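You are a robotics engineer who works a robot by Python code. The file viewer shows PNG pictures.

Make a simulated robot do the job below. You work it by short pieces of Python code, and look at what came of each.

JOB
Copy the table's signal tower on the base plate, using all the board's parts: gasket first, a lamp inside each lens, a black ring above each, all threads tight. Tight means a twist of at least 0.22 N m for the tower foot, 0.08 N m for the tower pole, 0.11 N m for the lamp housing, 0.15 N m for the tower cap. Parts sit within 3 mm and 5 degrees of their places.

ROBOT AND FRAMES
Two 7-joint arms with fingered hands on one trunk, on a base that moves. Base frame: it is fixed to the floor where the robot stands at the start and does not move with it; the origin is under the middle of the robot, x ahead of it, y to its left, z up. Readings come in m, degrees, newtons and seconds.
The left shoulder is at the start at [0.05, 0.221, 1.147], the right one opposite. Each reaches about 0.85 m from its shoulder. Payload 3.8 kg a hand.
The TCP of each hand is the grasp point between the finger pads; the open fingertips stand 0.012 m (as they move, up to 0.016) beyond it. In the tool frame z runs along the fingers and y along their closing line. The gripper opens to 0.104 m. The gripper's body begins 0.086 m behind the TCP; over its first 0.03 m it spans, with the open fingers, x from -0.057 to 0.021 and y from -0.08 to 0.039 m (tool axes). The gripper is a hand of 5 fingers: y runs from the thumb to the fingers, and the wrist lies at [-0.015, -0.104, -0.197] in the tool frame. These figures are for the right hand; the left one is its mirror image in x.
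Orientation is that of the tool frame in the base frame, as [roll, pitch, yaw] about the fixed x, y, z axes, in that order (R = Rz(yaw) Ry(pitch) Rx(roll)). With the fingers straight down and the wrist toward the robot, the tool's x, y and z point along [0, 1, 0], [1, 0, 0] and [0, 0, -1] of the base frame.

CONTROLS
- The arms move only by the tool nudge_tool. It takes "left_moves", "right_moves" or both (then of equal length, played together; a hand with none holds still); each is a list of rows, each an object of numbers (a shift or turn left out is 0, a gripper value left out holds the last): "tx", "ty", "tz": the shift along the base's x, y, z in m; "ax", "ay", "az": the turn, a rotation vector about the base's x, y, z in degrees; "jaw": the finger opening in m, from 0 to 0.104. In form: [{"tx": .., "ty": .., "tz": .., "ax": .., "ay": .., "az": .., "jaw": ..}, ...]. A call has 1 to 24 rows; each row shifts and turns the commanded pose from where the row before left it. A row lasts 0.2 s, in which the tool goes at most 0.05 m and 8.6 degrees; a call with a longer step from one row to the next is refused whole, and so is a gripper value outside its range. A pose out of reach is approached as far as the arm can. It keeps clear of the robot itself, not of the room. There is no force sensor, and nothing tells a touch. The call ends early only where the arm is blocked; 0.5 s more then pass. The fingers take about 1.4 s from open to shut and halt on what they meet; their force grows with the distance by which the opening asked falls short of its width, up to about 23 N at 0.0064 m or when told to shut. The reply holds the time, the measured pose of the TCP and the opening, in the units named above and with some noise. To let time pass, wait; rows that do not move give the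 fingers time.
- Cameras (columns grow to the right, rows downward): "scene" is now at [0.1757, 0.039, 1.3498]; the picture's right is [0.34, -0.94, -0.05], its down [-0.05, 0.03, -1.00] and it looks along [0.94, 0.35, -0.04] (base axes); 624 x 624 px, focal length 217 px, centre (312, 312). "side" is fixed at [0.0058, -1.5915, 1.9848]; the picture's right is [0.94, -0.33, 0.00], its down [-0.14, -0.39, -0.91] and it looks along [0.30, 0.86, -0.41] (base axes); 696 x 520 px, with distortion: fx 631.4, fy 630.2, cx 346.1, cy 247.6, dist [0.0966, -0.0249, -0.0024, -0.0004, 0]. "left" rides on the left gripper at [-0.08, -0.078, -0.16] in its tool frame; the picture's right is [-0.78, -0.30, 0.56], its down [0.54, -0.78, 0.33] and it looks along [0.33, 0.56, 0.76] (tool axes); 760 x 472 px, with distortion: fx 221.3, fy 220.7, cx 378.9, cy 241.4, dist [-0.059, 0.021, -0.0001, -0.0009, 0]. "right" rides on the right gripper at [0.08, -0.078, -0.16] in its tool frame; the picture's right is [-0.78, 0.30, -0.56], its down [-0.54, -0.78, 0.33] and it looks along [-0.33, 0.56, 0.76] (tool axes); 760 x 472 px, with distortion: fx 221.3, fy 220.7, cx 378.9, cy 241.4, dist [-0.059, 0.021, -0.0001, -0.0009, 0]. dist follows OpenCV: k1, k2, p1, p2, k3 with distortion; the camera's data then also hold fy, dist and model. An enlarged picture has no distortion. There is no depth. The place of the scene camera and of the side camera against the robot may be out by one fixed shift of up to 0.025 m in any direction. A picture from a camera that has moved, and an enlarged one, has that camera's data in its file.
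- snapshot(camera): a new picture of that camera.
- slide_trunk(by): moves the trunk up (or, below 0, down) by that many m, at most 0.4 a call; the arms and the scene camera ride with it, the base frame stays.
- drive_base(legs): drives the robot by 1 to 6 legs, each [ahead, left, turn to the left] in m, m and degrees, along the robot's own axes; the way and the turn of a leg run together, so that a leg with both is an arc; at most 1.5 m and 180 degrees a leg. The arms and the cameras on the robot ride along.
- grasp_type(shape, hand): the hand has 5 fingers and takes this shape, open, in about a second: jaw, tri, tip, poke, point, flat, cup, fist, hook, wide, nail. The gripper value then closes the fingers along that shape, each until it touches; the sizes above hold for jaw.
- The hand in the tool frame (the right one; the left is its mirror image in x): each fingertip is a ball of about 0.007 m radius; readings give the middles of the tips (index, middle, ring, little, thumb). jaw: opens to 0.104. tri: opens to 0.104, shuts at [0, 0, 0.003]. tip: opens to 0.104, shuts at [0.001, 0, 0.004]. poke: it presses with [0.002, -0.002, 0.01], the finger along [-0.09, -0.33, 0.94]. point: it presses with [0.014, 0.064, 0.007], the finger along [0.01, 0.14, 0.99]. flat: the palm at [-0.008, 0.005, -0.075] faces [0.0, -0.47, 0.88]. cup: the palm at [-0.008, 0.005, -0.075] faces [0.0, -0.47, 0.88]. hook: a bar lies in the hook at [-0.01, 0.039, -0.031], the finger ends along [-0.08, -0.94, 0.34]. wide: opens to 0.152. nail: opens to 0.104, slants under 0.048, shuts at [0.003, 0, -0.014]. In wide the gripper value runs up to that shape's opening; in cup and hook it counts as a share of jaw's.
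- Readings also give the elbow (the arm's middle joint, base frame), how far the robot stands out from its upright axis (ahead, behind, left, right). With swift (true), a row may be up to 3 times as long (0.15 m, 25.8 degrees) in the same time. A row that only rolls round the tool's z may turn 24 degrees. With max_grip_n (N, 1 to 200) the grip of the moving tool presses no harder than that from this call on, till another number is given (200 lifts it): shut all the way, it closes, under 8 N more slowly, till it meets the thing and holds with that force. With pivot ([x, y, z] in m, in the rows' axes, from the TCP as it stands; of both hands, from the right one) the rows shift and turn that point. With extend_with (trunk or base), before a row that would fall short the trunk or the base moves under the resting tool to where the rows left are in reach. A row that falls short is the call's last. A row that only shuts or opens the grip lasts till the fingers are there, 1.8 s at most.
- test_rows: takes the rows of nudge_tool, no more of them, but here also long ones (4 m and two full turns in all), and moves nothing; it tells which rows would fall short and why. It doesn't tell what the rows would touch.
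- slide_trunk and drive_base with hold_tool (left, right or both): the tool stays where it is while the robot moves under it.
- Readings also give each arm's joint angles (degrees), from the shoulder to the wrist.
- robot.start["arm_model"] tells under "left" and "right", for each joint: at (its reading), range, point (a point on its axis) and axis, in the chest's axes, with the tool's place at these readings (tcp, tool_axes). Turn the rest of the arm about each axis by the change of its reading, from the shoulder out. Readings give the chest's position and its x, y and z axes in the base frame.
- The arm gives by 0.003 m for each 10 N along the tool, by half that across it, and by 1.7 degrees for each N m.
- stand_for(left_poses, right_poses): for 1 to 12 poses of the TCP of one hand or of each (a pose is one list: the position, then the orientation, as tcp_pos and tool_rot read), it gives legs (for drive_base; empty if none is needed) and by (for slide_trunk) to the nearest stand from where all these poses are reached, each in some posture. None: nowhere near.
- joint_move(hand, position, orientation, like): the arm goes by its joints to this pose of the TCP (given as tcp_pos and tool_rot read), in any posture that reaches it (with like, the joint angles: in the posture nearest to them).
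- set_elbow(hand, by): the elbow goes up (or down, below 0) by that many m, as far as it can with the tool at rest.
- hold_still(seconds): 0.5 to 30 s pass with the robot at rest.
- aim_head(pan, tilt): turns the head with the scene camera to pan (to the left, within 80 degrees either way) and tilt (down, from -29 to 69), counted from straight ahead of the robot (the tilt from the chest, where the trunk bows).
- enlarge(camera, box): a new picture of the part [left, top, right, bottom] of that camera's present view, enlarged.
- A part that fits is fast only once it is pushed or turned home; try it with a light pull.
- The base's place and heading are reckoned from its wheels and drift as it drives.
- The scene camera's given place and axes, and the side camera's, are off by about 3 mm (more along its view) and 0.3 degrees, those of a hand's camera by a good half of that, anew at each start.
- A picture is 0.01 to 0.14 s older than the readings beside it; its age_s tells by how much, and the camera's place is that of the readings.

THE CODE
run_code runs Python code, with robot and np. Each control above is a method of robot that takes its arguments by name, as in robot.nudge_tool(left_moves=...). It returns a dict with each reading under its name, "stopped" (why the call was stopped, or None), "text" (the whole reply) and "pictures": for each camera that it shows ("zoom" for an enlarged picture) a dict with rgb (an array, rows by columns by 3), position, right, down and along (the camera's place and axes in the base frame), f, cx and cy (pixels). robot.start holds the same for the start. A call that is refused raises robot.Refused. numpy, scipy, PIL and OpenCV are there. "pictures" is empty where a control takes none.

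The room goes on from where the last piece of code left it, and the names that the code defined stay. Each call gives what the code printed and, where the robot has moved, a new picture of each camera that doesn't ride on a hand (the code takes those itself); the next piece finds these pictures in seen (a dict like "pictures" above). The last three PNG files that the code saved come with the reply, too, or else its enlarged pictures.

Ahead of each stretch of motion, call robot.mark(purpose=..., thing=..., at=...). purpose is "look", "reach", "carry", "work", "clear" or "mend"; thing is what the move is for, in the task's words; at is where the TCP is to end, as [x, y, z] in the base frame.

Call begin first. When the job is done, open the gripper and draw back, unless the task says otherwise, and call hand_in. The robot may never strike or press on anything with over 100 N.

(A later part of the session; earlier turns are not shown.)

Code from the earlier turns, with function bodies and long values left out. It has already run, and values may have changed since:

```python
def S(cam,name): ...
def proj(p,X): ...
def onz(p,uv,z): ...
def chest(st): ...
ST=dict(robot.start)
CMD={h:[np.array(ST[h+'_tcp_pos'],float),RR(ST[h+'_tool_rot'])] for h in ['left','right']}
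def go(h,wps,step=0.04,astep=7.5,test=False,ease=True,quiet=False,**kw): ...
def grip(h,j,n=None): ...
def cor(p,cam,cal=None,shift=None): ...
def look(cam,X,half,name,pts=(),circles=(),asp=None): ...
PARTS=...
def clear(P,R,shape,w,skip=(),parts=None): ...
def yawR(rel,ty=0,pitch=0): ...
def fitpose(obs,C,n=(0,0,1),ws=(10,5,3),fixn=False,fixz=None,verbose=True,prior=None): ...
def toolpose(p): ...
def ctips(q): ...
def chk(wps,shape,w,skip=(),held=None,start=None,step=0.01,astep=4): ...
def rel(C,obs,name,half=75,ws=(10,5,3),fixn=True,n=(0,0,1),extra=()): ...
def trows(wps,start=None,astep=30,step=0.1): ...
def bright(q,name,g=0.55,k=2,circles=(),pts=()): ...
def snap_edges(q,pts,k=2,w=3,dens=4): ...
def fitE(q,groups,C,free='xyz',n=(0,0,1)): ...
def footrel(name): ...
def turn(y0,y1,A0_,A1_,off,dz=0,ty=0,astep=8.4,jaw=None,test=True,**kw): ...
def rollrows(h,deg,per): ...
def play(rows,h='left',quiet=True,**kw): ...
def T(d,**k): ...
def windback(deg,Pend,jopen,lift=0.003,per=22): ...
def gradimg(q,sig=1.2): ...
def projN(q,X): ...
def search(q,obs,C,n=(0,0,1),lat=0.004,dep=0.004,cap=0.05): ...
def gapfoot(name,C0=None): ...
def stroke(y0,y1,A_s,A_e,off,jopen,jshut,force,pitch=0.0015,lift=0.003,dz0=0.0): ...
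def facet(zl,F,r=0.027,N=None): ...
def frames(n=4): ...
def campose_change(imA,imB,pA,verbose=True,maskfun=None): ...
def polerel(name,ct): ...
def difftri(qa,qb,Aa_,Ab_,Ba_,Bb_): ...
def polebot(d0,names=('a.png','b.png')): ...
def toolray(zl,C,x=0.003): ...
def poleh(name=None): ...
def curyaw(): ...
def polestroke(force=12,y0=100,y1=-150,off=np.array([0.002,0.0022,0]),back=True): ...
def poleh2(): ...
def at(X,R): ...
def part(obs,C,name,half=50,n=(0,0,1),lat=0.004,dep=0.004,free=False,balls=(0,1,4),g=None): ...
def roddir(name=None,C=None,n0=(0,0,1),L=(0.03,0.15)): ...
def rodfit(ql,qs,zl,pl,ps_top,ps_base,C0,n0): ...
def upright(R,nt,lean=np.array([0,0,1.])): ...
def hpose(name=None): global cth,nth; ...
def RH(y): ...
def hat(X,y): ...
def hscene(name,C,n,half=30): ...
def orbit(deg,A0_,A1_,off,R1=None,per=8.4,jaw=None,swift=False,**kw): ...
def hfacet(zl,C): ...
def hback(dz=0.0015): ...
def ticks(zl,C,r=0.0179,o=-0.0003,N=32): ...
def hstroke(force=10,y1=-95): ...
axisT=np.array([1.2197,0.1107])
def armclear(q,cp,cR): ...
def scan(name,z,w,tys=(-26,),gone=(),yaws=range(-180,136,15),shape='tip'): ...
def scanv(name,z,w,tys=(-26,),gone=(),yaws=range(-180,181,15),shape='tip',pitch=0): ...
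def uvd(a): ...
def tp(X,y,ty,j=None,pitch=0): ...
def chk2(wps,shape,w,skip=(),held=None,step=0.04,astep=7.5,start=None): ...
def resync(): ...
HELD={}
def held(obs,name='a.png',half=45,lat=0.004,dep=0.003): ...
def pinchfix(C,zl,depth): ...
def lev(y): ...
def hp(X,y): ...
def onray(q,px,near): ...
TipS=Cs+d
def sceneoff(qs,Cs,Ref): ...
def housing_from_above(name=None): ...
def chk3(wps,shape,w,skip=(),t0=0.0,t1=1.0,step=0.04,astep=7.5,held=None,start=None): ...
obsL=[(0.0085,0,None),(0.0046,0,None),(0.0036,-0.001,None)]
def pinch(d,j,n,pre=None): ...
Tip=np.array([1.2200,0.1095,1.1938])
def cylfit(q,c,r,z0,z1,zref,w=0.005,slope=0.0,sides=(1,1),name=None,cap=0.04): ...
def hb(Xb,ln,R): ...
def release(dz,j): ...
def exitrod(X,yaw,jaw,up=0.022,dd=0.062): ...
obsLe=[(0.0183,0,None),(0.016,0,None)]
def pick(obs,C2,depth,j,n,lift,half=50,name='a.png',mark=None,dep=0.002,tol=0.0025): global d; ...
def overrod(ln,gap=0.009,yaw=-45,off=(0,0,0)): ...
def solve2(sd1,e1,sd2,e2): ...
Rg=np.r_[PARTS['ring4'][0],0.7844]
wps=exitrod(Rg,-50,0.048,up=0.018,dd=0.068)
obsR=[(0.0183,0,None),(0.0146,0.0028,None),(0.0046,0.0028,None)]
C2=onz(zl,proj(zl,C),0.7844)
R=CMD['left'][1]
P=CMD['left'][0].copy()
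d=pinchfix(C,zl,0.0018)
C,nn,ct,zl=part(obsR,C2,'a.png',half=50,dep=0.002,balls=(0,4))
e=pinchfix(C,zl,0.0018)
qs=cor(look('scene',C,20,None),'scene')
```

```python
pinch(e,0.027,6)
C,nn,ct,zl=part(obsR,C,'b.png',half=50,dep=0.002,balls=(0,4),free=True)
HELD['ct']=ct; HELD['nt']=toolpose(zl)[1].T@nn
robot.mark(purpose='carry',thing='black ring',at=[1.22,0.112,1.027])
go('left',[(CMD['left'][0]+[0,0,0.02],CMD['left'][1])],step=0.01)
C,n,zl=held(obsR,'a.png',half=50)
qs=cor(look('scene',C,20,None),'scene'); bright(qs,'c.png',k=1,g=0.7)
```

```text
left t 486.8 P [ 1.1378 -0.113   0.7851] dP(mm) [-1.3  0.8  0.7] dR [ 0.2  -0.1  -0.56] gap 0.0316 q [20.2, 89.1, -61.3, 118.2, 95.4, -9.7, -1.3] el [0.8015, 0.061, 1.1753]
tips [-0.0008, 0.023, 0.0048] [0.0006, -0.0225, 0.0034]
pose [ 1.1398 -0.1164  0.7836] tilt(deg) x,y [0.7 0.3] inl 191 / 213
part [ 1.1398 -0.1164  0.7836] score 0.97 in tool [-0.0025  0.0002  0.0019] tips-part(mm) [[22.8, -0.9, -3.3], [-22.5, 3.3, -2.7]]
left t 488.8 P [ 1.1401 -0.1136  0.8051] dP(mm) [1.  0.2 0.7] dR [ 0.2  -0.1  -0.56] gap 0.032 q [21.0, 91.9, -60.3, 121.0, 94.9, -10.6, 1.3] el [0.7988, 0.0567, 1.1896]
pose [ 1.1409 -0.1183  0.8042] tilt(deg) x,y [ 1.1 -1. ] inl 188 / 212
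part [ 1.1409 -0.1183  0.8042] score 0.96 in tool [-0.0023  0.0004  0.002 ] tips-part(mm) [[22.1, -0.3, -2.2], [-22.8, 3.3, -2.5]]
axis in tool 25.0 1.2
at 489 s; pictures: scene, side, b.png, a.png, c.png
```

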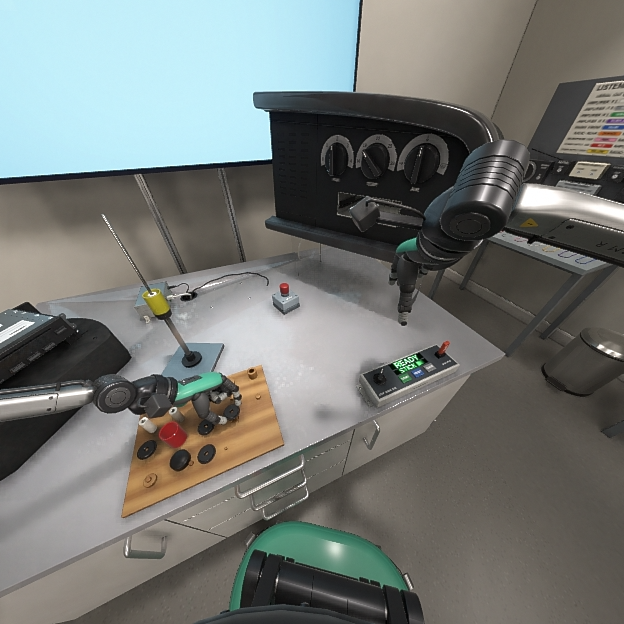

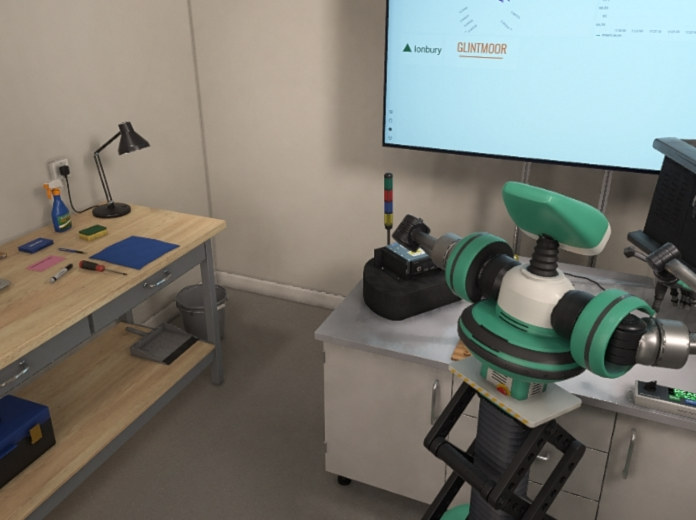

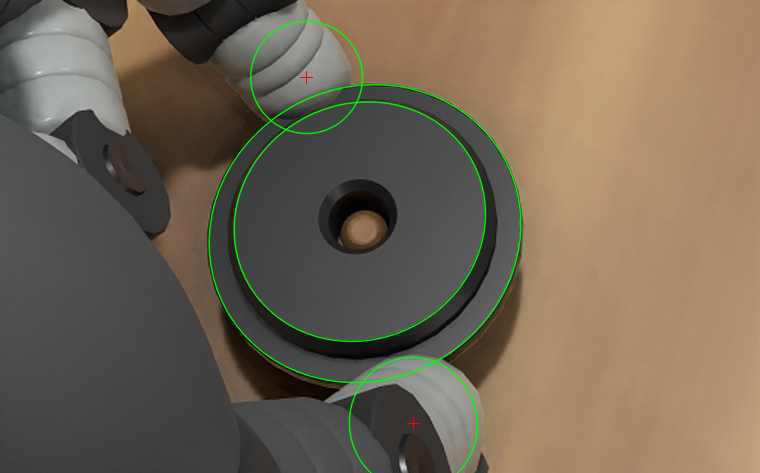

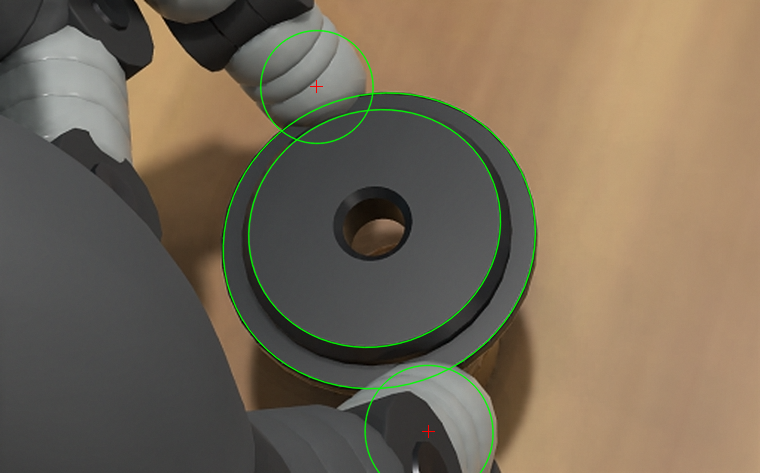

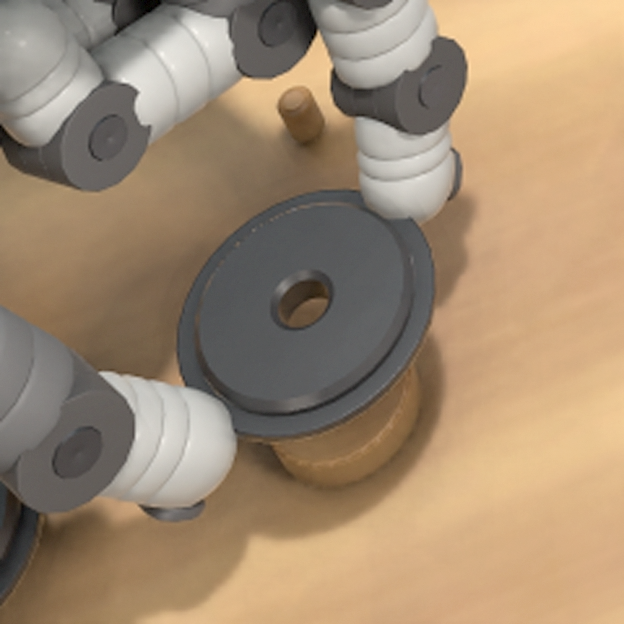

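```python
PARTS['riser4']=(PARTS.pop('ring4')[0],0.012,0.772,0.785)
resync()
wps=overrod(0.005,gap=0.011)
print(chk3(wps,'tip',0.0366,held=(HELD['ct'],HELD['nt'],0.0183,0.005),t0=0.05))
go('left',wps)
def tipalign(obs,r,ln,half,names=('a.png','b.png')):
    C,n,zl=held(obs,names[0],half=half); B=C-ln*n
    zl2=cor(look('left',np.r_[Tip[:2],1.15],60,None),'left')
    o,sd1,sl,sc=cylfit(zl2,Tip,0.003,1.03+max(0,ZTOP-1.02),1.14,1.193); 
    # the two pictures share one stand of the arm; take out the noise of their given poses
    C_2,s_=search(zl2,obs,C,n=n,lat=0.004,dep=0.002); C_2,_=fitpose([(zl2,r_,o_,a_) for r_,o_,a_ in obs],C_2,n,ws=(3,2),fixn=True,verbose=False)
    e1=o-(C_2-ln*n-Tip)@sd1; print('left: rod',round(o*1000,2),round(sc,2),round(s_,2),'need',round(e1*1000,2),sd1)
    qs=cor(look('scene',Tip+[0,0,0.004+ln/2],26,None),'scene')
    o2,sd2,sl,sc=cylfit(qs,Tip,0.003,1.172,1.187,1.193)
    bright(qs,names[1],k=1,g=0.8,pts=[TipS],circles=[(C,r,n)])
    return C,n,qs,sd1,e1,sd2,o2
ZTOP=1.023
C,n,qs,sd1,e1,sd2,o2=tipalign(obsR,0.0183,0.005,50); print(o2)
S('left','c.png');
```

```text
[(12.7, 'L3', 15, 0.06), (13.1, 'held-trod', -1, 0.89), (13.6, 'riser4', 7, 0.06), (14.2, 'held-riser4', -1, 0.06), (15.7, 'trod', 16, 0.72), (21.1, 'ring3', 7, 0.06)]
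left t 492.4 P [1.2197 0.1122 1.2083] dP(mm) [ 0.2 -0.2 -2.3] dR [-0.01 -0.18 -0.58] gap 0.0323 q [-4.0, 109.3, 18.2, 74.0, 141.1, -74.1, -15.1] el [0.8298, 0.0475, 1.2968]
pose [1.2199 0.108  1.2084] tilt(deg) x,y [-0.4  0.6] inl 181 / 201
part [1.2199 0.108  1.2084] score 0.93 in tool [-0.0029 -0.0004  0.0017] tips-part(mm) [[23.5, 1.2, -2.5], [-24.4, 0.2, -3.1]]
axis in tool 24.5 1.1
left: rod -1.0 0.62 0.85 need -2.49 [ 0.0684 -0.9977  0.    ]
-0.0008000000000000255
at 492 s; pictures: scene, side, a.png, b.png, c.png
```

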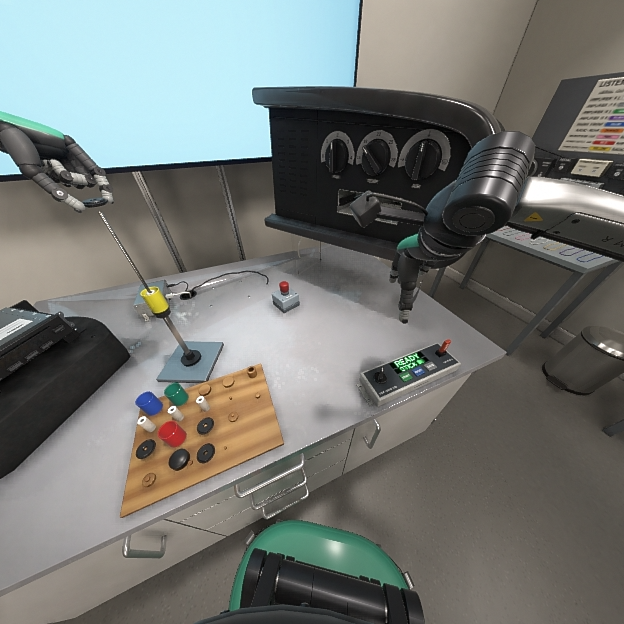

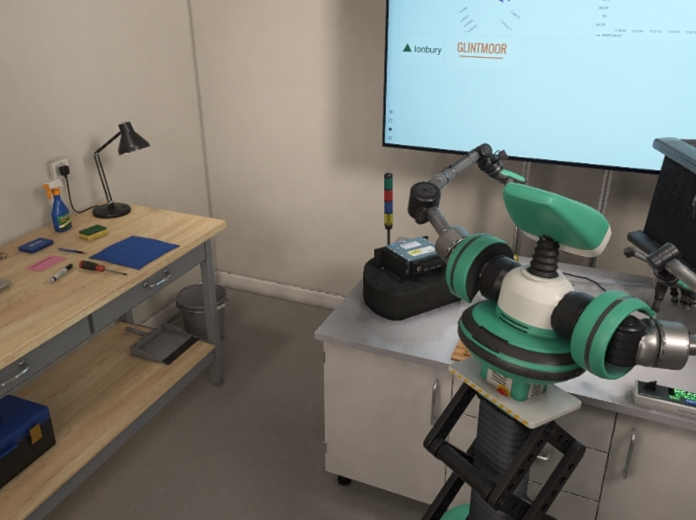

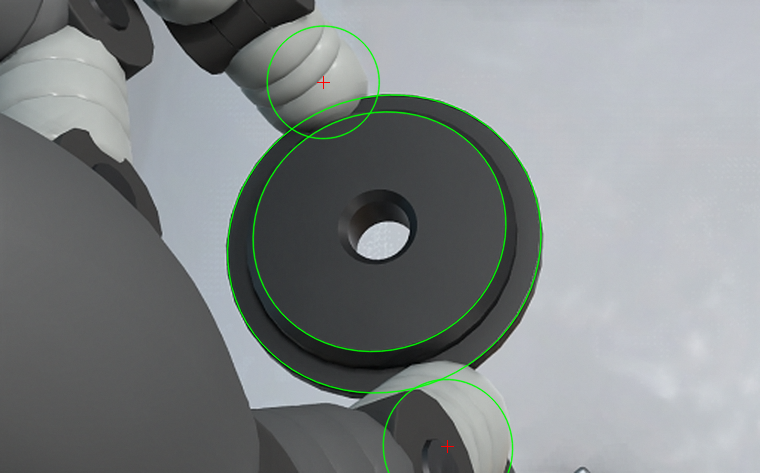

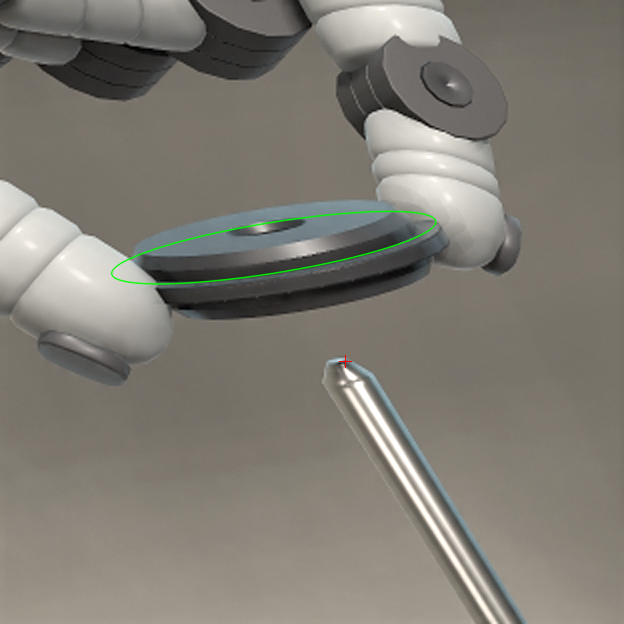

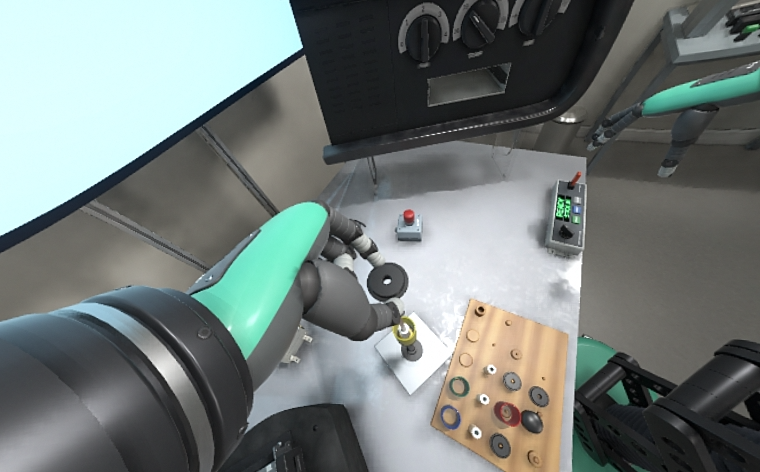

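```python
def ringalign(obs,C,n,zref,obsRef,ln,name='a.png'):
    res=[]
    for k in range(3):
        z2=cor(look('left',np.r_[Tip[:2],0.5*(zref+C[2])+0.04],75,None),'left')
        C_2,s_=search(z2,obs,C,n=n,lat=0.004,dep=0.002); C_2,_=fitpose([(z2,r_,o_,a_) for r_,o_,a_ in obs],C_2,n,ws=(3,2),fixn=True,verbose=False)
        A,sa=search(z2,obsRef,np.r_[axisT,zref],lat=0.005,dep=0.0)
        res.append(np.r_[(A-(C_2-ln*n))[:2],s_,sa])
    res=np.array(res); print((res[:,:2]*1000).round(1).tolist(),res[:,2:].round(2).tolist())
    bright(z2,name,k=1,g=0.9,circles=[(C_2,obs[0][0],n),(A,obsRef[0][0])])
    return np.r_[res[:,:2].mean(0),0]
eL=ringalign(obsR,C,n,1.023,obsLe,0.005)
obsRs=[(0.0146,0.0028,None),(0.0046,0.0028,None),(0.0183,0,'near'),(0.0183,-0.002,'near'),(0.0146,-0.0048,'near')]
Cs,s_=search(qs,obsRs,C,n=n,lat=0.004,dep=0.0); print(Cs,s_)
bright(qs,'b.png',k=1,g=0.8,circles=[(Cs+o*n,r,n) for r,o,a in obsRs[:3]])
e2=o2-(Cs-0.005*n-Tip)@sd2; print('scene need',e2*1000,sd2,'left says',eL@sd2*1000, eL@sd1*1000)
```

```text
[[0.3, 2.1], [0.3, 2.1], [0.3, 2.1]] [[0.93, 0.87], [0.93, 0.87], [0.93, 0.87]]
[1.2199 0.1079 1.2078] 0.8799785023019956
scene need -1.4004383983940187 [ 0.9265 -0.3764  0.    ] left says -0.529807225635628 -2.036619411999468
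at 492 s; pictures: a.png, b.png
```

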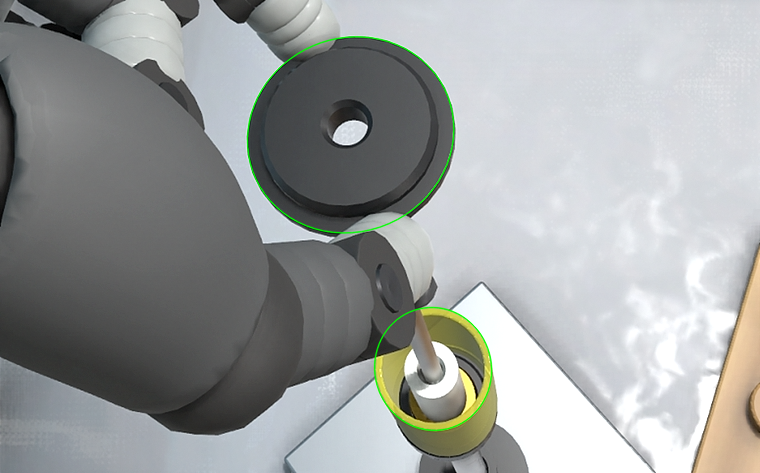

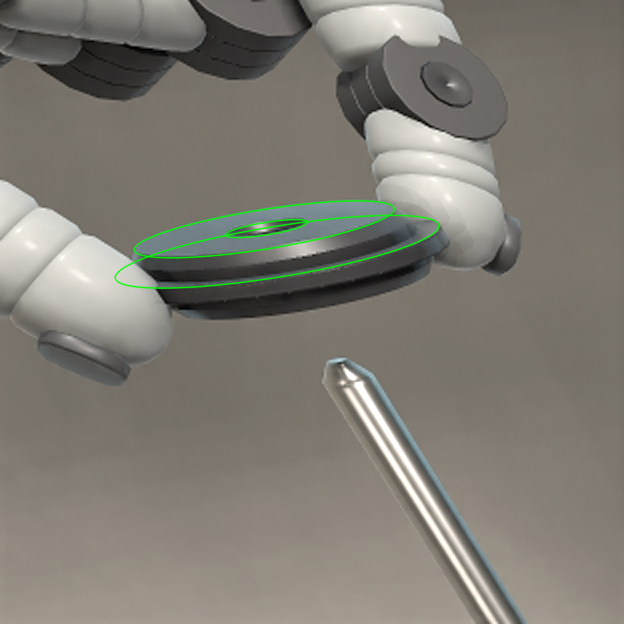

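```python
dd=np.array([-0.0004,0.0021,0])
P=CMD['left'][0].copy(); R1=CMD['left'][1]
go('left',[(P+dd+[0,0,-0.004],R1),(P+dd+[0,0,-0.026],R1)],step=0.006)
C,n,zl=held(obsR,'a.png',half=50)
qs=cor(look('scene',Tip+[0,0,-0.005],26,None),'scene'); bright(qs,'b.png',k=1,g=0.8,pts=[TipS])
```

```text
left t 494.1 P [1.2173 0.1163 1.1829] dP(mm) [-1.8  1.8 -1.7] dR [ 0.09 -0.18 -0.58] gap 0.032 q [-2.6, 105.9, 16.4, 76.4, 138.2, -72.5, -15.4] el [0.8265, 0.0521, 1.2832]
pose [1.2167 0.1115 1.1847] tilt(deg) x,y [-0.6 -0.2] inl 186 / 211
part [1.2167 0.1115 1.1847] score 0.94 in tool [-0.0028 -0.0002  0.0017] tips-part(mm) [[23.2, 1.1, -2.4], [-22.7, 0.6, -3.4]]
axis in tool 25.3 0.8
at 494 s; pictures: scene, side, a.png, b.png
```

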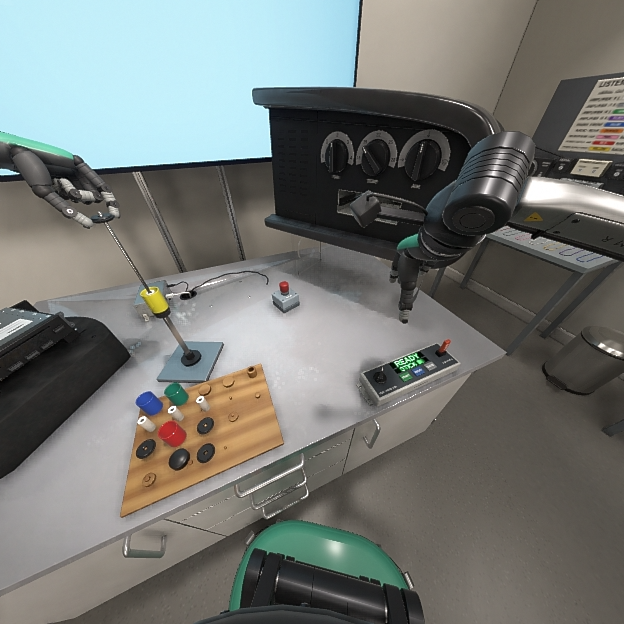

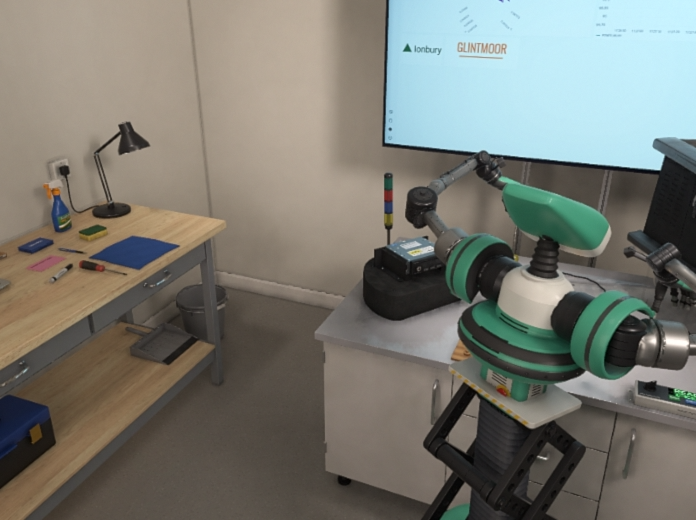

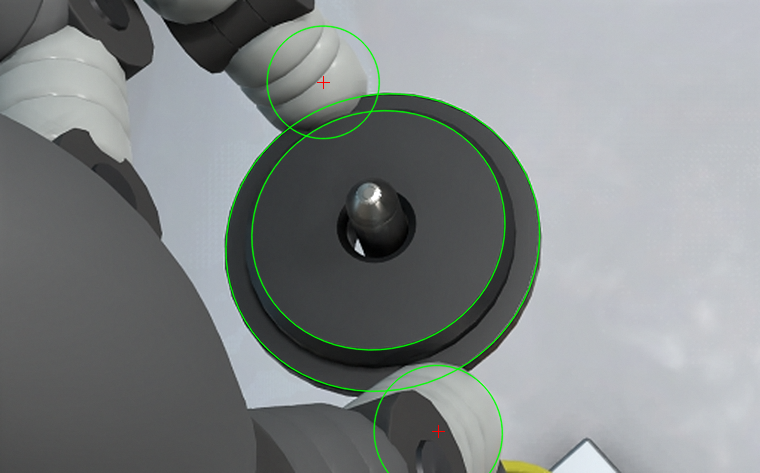

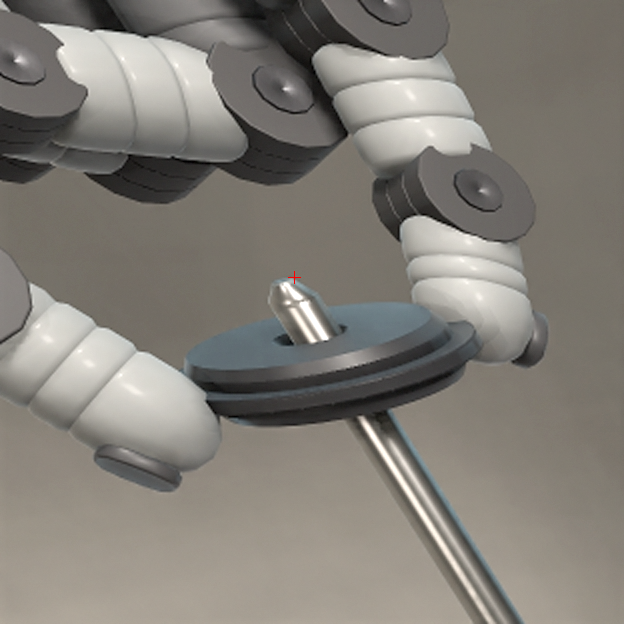

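```python
P=CMD['left'][0].copy(); R1=CMD['left'][1]
go('left',[(P+[0.0001,-0.0004,-0.02],R1),(P+[0.0002,-0.0002,-0.1525],R1)],step=0.015)
C,n,zl=held(obsR,'a.png',half=50)
qs=cor(look('scene',np.r_[axisT,1.022],22,None),'scene'); bright(qs,'b.png',k=1,g=0.8)
```

```text
left t 496.8 P [1.2176 0.1142 1.0312] dP(mm) [-1.7 -0.1 -0.9] dR [ 0.09 -0.27 -0.53] gap 0.032 q [-0.8, 90.4, 5.8, 84.1, 126.5, -61.4, -20.1] el [0.811, 0.0623, 1.2033]
pose [1.2182 0.1102 1.0309] tilt(deg) x,y [-0.4  1.2] inl 177 / 192
part [1.2182 0.1102 1.0309] score 0.88 in tool [-0.0026 -0.0001  0.0015] tips-part(mm) [[23.2, 0.9, -2.6], [-22.7, 0.3, -3.5]]
axis in tool 23.8 1.0
at 497 s; pictures: scene, side, a.png, b.png
```

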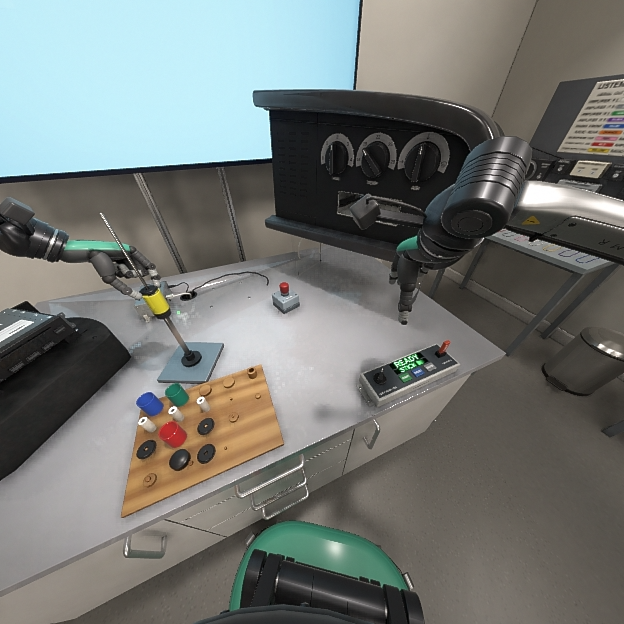

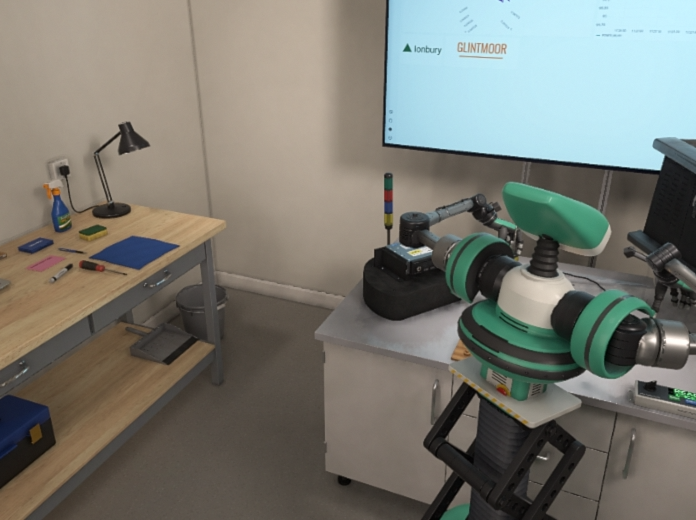

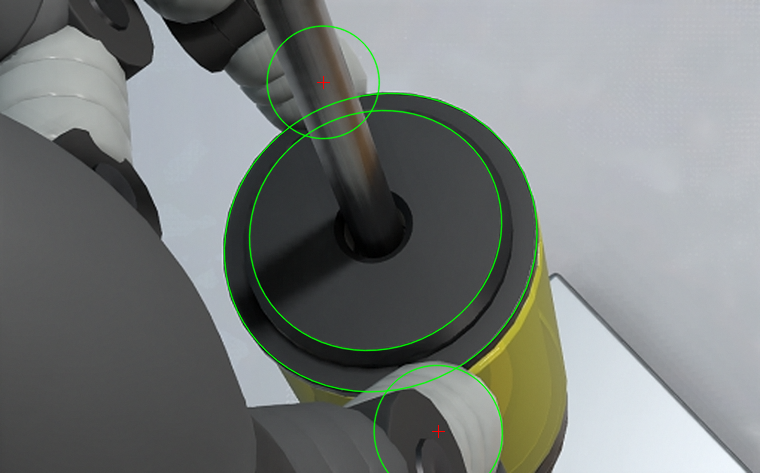

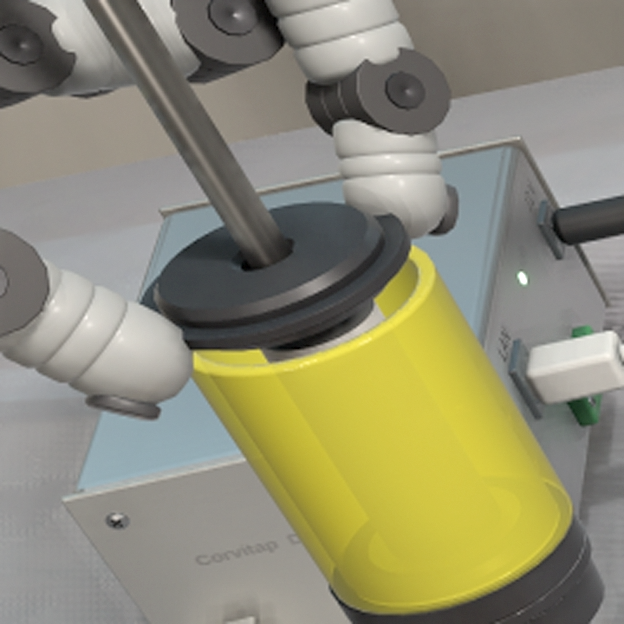

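```python
go('left',[(CMD['left'][0]+[0.0003,0,-0.003],CMD['left'][1])],step=0.008,quiet=True)
robot.mark(purpose='clear',thing='black ring',at=(CMD['left'][0]+0.065*uvd(75)+[0,0,0.012]).round(4).tolist())
grip('left',0.05)
PARTS['stack']=(axisT.copy(),0.0183,0.974,1.028)
C,n,ct,zl=part(obsR,np.r_[axisT,1.025],'a.png',half=55,dep=0.003,balls=(0,4),free=True)
qs=cor(look('scene',np.r_[axisT,1.015],22,None),'scene'); bright(qs,'b.png',k=1,g=0.8)
for nm in ['L1','L3','L2']: scan(nm,0.807,0.030,tys=(-24,))
```

```text
left t 499.3 P [1.2169 0.1146 1.0281] dP(mm) [-2.7  0.3 -1. ] dR [ 0.09 -0.18 -0.48] gap 0.05 q [-0.5, 89.2, 6.1, 84.2, 125.1, -61.8, -19.7] el [0.8121, 0.0629, 1.1961]
tips [[-0.0003, 0.0319, 0.0031], [0.0075, -0.0046, -0.0476], [0.0254, -0.0063, -0.0561], [0.0374, -0.0086, -0.063], [-0.0002, -0.0319, 0.0026]]
pose [1.2189 0.1112 1.0256] tilt(deg) x,y [ 0.2 -0. ] inl 181 / 194
part [1.2189 0.1112 1.0256] score 0.91 in tool [-0.0019  0.0007  0.0035] tips-part(mm) [[31.1, 2.8, 0.5], [-32.6, 0.7, -0.7]]
L1 [(-24, 30, 5.4, 'blue', 0.26), (-24, 45, 11.8, 'blue', 0.26), (-24, 60, 13.5, 'red', 0.24), (-24, 75, 14.0, 'red', 0.22), (-24, 90, 12.7, 'L2', 0.2), (-24, 105, 10.7, 'L2', 0.17), (-24, 120, 7.4, 'red', 0.14)]
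L3 [(-24, -180, 13.8, 'ring3', 0.06), (-24, -165, 14.4, 'ring3', 0.03), (-24, -90, 12.7, 'L2', 0.04), (-24, -75, 10.7, 'L2', 0.07), (-24, -60, 9.2, 'green', 0.11), (-24, -45, 4.9, 'green', 0.14), (-24, 0, 3.6, 'green', 0.22), (-24, 15, 5.6, 'L2', 0.23), (-24, 30, 4.9, 'L2', 0.24), (-24, 45, 2.3, 'red', 0.25), (-24, 75, 2.8, 'red', 0.24), (-24, 90, 11.1, 'L2', 0.23), (-24, 105, 16.3, 'L2', 0.22)]
L2 []
at 499 s; pictures: scene, side, a.png, b.png
```

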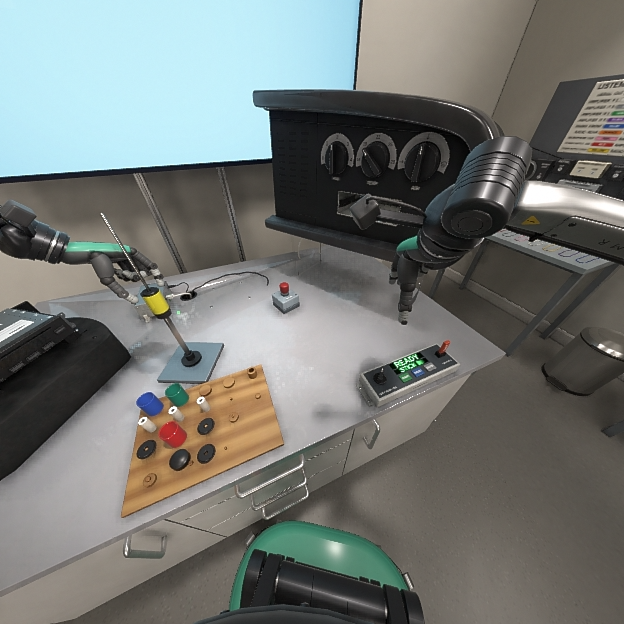

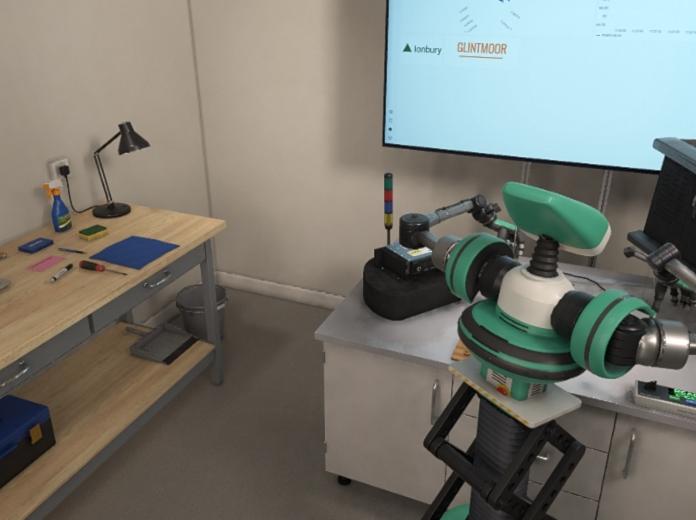

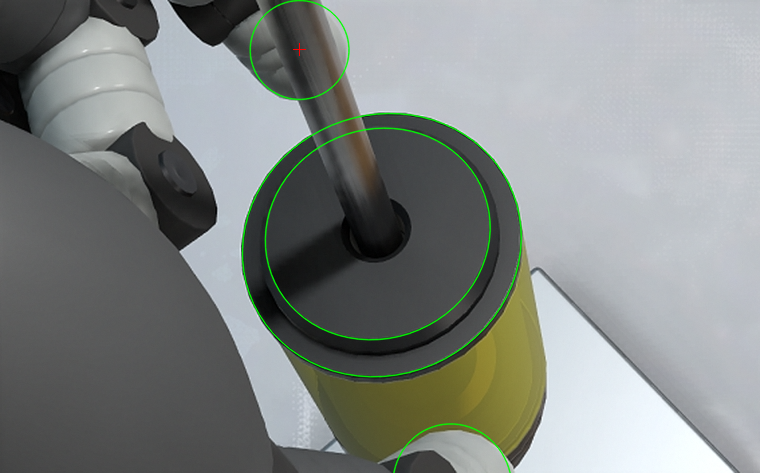

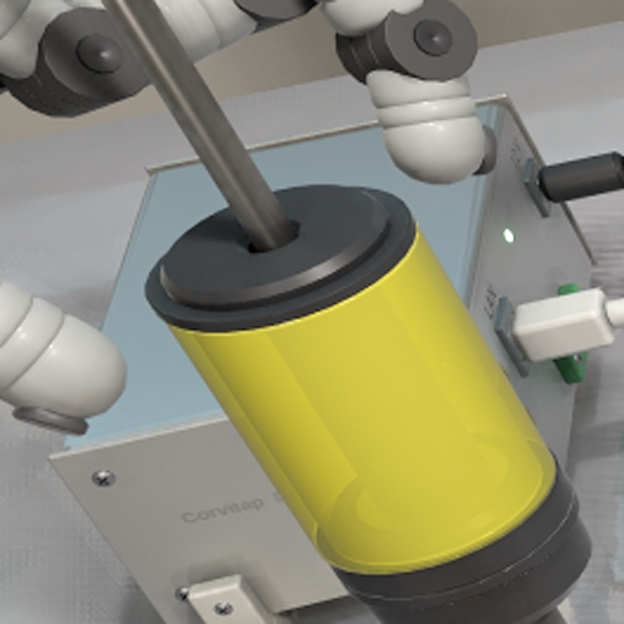

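```python
ZTOP=1.028
L=np.r_[PARTS['L3'][0],0.815]
for y in (-75,-70,-65,-60): print(y,clear(*tp(L-[0,0,0.009],y,-24),'tip',0.030,skip=('L3',)))
wps=exitrod(L,-63,0.030,up=0.018,dd=0.068)
c=chk3(wps,'tip',0.05,t1=0.5); print(c); c=chk3(wps,'tip',0.03,t0=0.4); print(c)
robot.mark(purpose='reach',thing='lamp',at=tp(L-[0,0,0.009],-63,-24)[0].round(4).tolist())
go('left',wps)
C,n,ct,zl=part(obsL,L,'a.png',half=40,dep=0.002,balls=(0,4))
C2=onz(zl,proj(zl,C),0.815); print(C2)
d=pinchfix(C,zl,0.009); print(d)
```

```text
-75 [(10.3, 'L2', 9), (19.3, 'green', 15), (26.5, 'board', 7)]
-70 [(10.5, 'L2', 9), (15.3, 'green', 15), (24.9, 'red', 9)]
-65 [(11.2, 'L2', 9), (11.6, 'green', 15), (23.0, 'red', 9)]
-60 [(8.5, 'green', 15), (12.2, 'L2', 9), (21.3, 'red', 9)]
[(6.9, 'stack', 7, 0.0), (11.2, 'trod', 19, 0.0), (24.2, 'thous', 0, 0.37)]
[(15.2, 'L3', 7, 0.86), (16.8, 'stack', 4, 0.4), (28.1, 'thous', 17, 0.6), (29.3, 'L2', 7, 0.86), (32.0, 'trod', 4, 0.4), (32.4, 'red', 7, 0.86)]
left t 501.9 P [ 1.1274 -0.0384  0.8324] dP(mm) [-1.6 -0.8 -3.8] dR [ 0.05  0.18 -0.48] gap 0.0303 q [-22.3, 49.2, 20.8, 108.2, 90.8, -69.1, -29.0] el [0.7422, -0.0234, 1.0233]
part [ 1.1287 -0.0401  0.815 ] score 0.97 in tool [0.0085 0.0004 0.0175] tips-part(mm) [[19.7, -9.8, 16.1], [-22.7, 4.7, 17.2]]
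[ 1.1287 -0.0401  0.815 ]
[ 0.0016  0.0017 -0.0253]
at 502 s; pictures: scene, side, a.png
```

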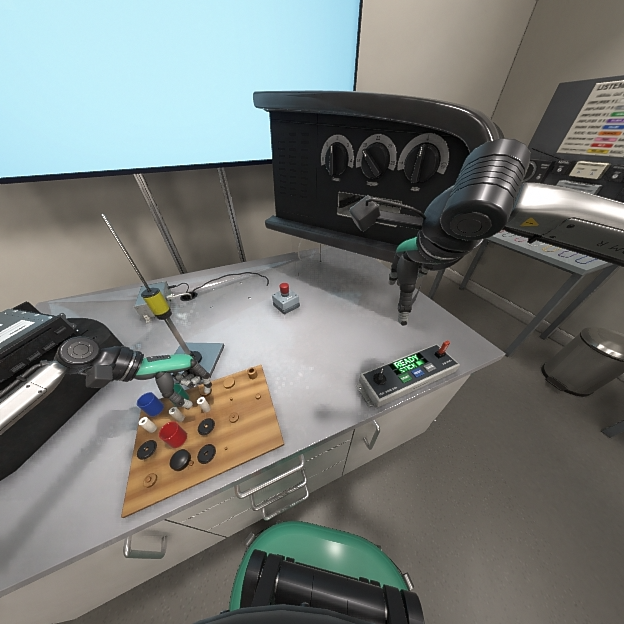

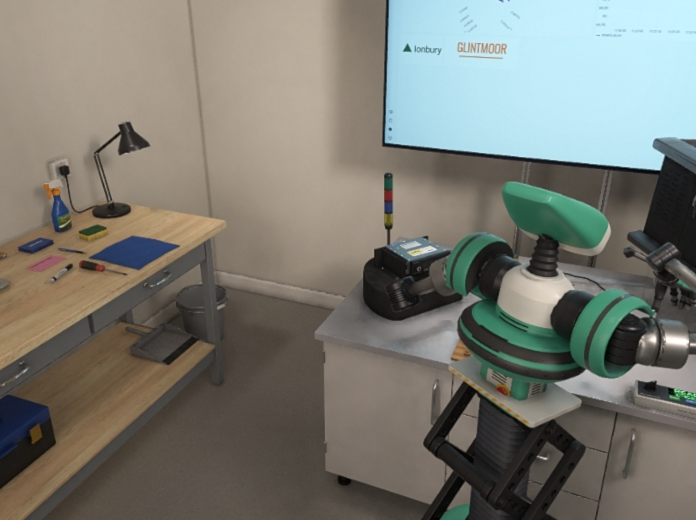

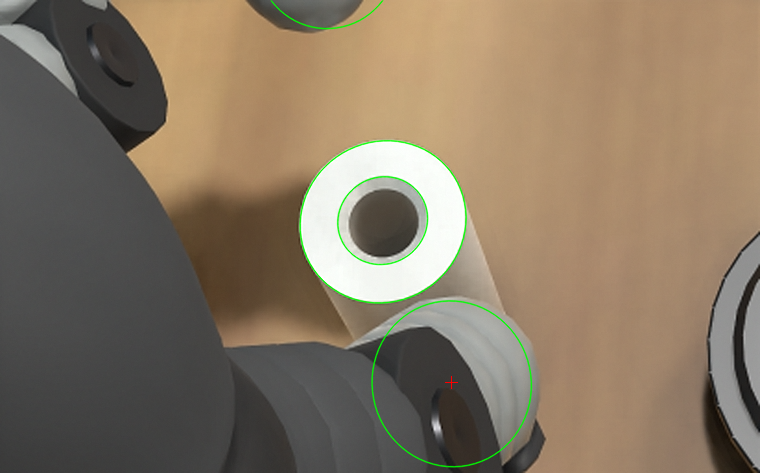

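```python
print([j['range'] for j in robot.start['arm_model']['left']['joints']] if 'joints' in robot.start['arm_model']['left'] else robot.start['arm_model']['left'])
HELD['ct']=np.array([-0.0042,-0.0009,-0.0047]); HELD['nt']=yawR(-45,-24).T@np.array([0,0,1.])
wps=[(CMD['left'][0]+d,CMD['left'][1])]+overrod(0.043)
go('left',wps,test=True)
cp,cR=chest(ST); print(armclear(np.array(ST['left_joint angles']),cp,cR))
```

```text
{'at': [29.5, 60.58, -2.68, 136.32, 56.38, -97.5, 40.7], 'range': [[-66.0, 170.0], [-23.0, 147.0], [-147.0, 147.0], [2.0, 144.0], [-164.0, 164.0], [-115.0, 115.0], [-172.0, 172.0]], 'point': [[0.0397, 0.152, 0.0002], [0.0397, 0.221, 0.0002], [0.0609, 0.2974, -0.0372], [0.1367, 0.4747, -0.1111], [0.2067, 0.4242, -0.0445], [0.3047, 0.2802, 0.0948], [0.3436, 0.2802, 0.056]], 'axis': [[0.0, -1.0, -0.0001], [0.8702, 0.0, 0.4927], [-0.242, -0.871, 0.4275], [0.388, -0.4907, -0.7802], [-0.4391, 0.6458, -0.6246], [-0.4599, -0.7588, -0.4612], [-0.7079, -0.0003, 0.7064]], 'slides': [False, False, False, False, False, False, False], 'tcp': [0.4358, 0.2652, -0.0858], 'tool_axes': [[-0.0009, 1.0, -0.0004], [0.9901, 0.001, 0.1402], [0.1402, -0.0003, -0.9901]]}
15 every row is in reach
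(0.10216425939452256, array([ 0.7399, -0.0227,  1.0257]))
at 502 s; pictures: scene, side
```

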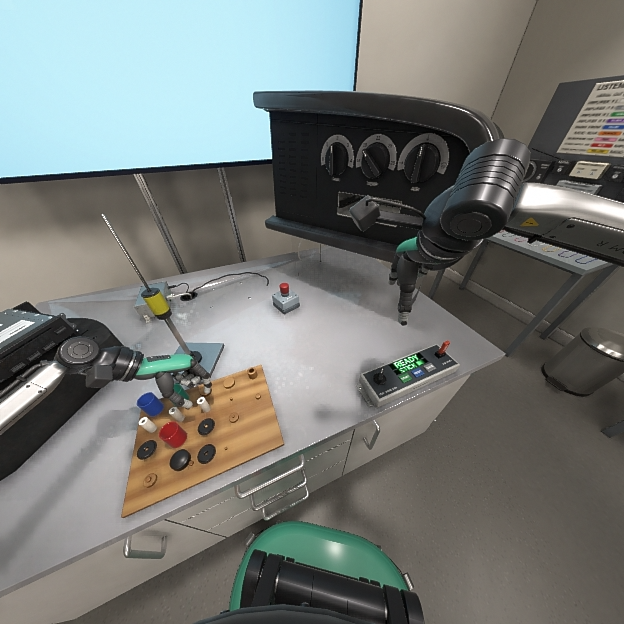

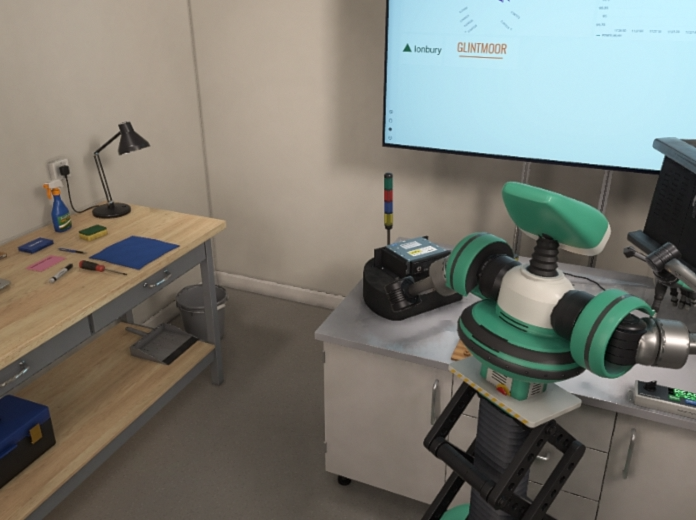

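```python
def pick2(obs,C2,depth,j,n,half=50,name='b.png',dep=0.002):
    R=CMD['left'][1]; P=CMD['left'][0].copy()
    go('left',[(P+[d[0],d[1],d[2]*0.4],R),(P+d,R)],step=0.02)
    C,nn,ct,zl=part(obs,C2,None,half=half,dep=dep,balls=(0,4))
    e=pinchfix(C,zl,depth); print('fix',e)
    if np.linalg.norm(e)>0.005: raise RuntimeError('look again')
    if np.linalg.norm(e[:2])<0.0007 and abs(e[2])<(0.0015 if depth>0.004 else 0.0006): grip('left',j,n)
    else: pinch(e,j,n)
    C,nn,ct,zl=part(obs,C,name,half=half,dep=dep,balls=(0,4),free=True)
    HELD['ct']=ct; HELD['nt']=toolpose(zl)[1].T@nn
    T_=ctips(zl)[[0,4]]; mid=T_.mean(0)-C; print('mid',mid*1000)
    assert np.linalg.norm(mid[:2])<0.003 and nn[2]>0.995
    return C,nn,zl
def lampalign(names=('a.png','c.png')):
    C,n,zl=held(obsL,names[0],half=45)
    z2=cor(look('left',np.r_[Tip[:2],1.19],60,None),'left')
    Cl,s_=search(z2,obsL,C,n=n,lat=0.004,dep=0.002); Cl,_=fitpose([(z2,r,o,a) for r,o,a in obsL],Cl,n,ws=(3,2),fixn=True,verbose=False)
    o,sd1,sl,sc=cylfit(z2,Tip,0.003,max(1.06,ZTOP+0.03),1.15,1.193)
    o2,_,sl2,sc2=cylfit(z2,Cl,0.0085,Cl[2]-0.038,Cl[2]-0.008,Cl[2]-0.043,slope=0.05,sides=(0,1))
    e1=o-((Cl-Tip)@sd1+o2); print('left need',round(e1*1000,2),'scores',round(sc,2),round(sc2,2),'lean',round(sl2,3),round(n@sd1,3))
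    qs=cor(look('scene',Tip+[0,0,0.02],26,None),'scene'); bright(qs,names[1],k=1,g=1.0,pts=[TipS],circles=[(C,0.0085),(C-0.043*n,0.0085)])
    o,sd2,sl,sc=cylfit(qs,Tip,0.003,1.172,1.187,1.193); o2,_,sl3,sc2=cylfit(qs,Tip,0.0085,Cl[2]-0.040,Cl[2]-0.018,Cl[2]-0.043,slope=0.05)
    e2=o-o2; print('scene need',round(e2*1000,2),'scores',round(sc,2),round(sc2,2),'lean',round(sl3,3),round(n@sd2,3))
    dd=solve2(sd1,e1,sd2,e2); ln=solve2(sd1,sl2,sd2,sl3); print('shift',dd*1000,'lean',np.degrees(ln),'gap',(Cl[2]-0.043-1.194)*1000)
    return dd,ln,Cl
C,n,zl=pick2(obsL,C2,0.009,0.007,7,half=40)
PARTS['L3peg']=(PARTS.pop('L3')[0],0.003,0.772,0.783)
robot.mark(purpose='carry',thing='lamp',at=[1.22,0.112,1.064])
resync()
wps=overrod(0.043)
c=chk3(wps,'tip',0.017,held=(HELD['ct'],HELD['nt'],0.0085,0.043),t0=0.1,skip=('L3peg',)); print(c); assert c[0][0]>7
go('left',wps)
dd,ln,Cl=lampalign()
```

```text
left t 502.7 P [ 1.128  -0.0354  0.8081] dP(mm) [-2.6  0.5 -2.8] dR [ 0.05  0.18 -0.38] gap 0.0303 q [-20.7, 48.1, 17.7, 104.5, 90.1, -67.6, -32.3] el [0.7456, -0.026, 1.0177]
part [ 1.1271 -0.0396  0.8154] score 0.91 in tool [-0.0048  0.0006 -0.0041] tips-part(mm) [[20.3, -6.6, -9.0], [-22.0, 7.9, -8.0]]
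fix [ 0.001  -0.0016 -0.0001]
left t 504.2 P [ 1.1285 -0.0369  0.8087] dP(mm) [-3.1  0.6 -2. ] dR [ 0.05  0.18 -0.38] gap 0.0129 q [-20.6, 48.0, 17.4, 104.8, 89.8, -67.4, -31.9] el [0.7461, -0.0297, 1.0185]
tips [-0.0009, 0.0124, 0.0046] [0.0002, -0.0139, 0.0032]
pose [ 1.1293 -0.0409  0.8153] tilt(deg) x,y [1.3 0.1] inl 211 / 213
part [ 1.1293 -0.0409  0.8153] score 0.91 in tool [-0.0034 -0.0002 -0.0058] tips-part(mm) [[11.6, -5.3, -10.5], [-13.3, 3.4, -9.6]]
mid [ -0.8198  -0.9722 -10.0595]
[(11.1, 'held-trod', -1, 0.88), (13.3, 'trod', 17, 0.6), (22.8, 'green', 15, 0.11), (23.3, 'held-ring3', -1, 0.11), (24.0, 'L2', 9, 0.11), (28.8, 'held-ydisc', -1, 0.11)]
left t 507.6 P [1.2217 0.1119 1.2407] dP(mm) [1.4 1.6 1.5] dR [ 0.05 -0.07 -0.87] gap 0.0129 q [-17.7, 106.6, 41.3, 70.9, 131.5, -80.6, -10.0] el [0.8412, 0.0505, 1.2889]
pose [1.2213 0.1091 1.2476] tilt(deg) x,y [0.2 0.2] inl 208 / 213
part [1.2213 0.1091 1.2476] score 0.91 in tool [-0.0032 -0.0002 -0.0057] tips-part(mm) [[12.8, -1.7, -10.1], [-13.5, -1.0, -9.8]]
axis in tool 23.7 1.3
left need -1.93 scores 0.89 0.98 lean -0.004 -0.003
scene need -2.05 scores 0.52 0.96 lean 0.0 0.002
shift [-1.5033  1.7384  0.    ] lean [0.1004 0.2451 0.    ] gap 10.599493684626093
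at 508 s; pictures: scene, side, b.png, a.png, c.png
```

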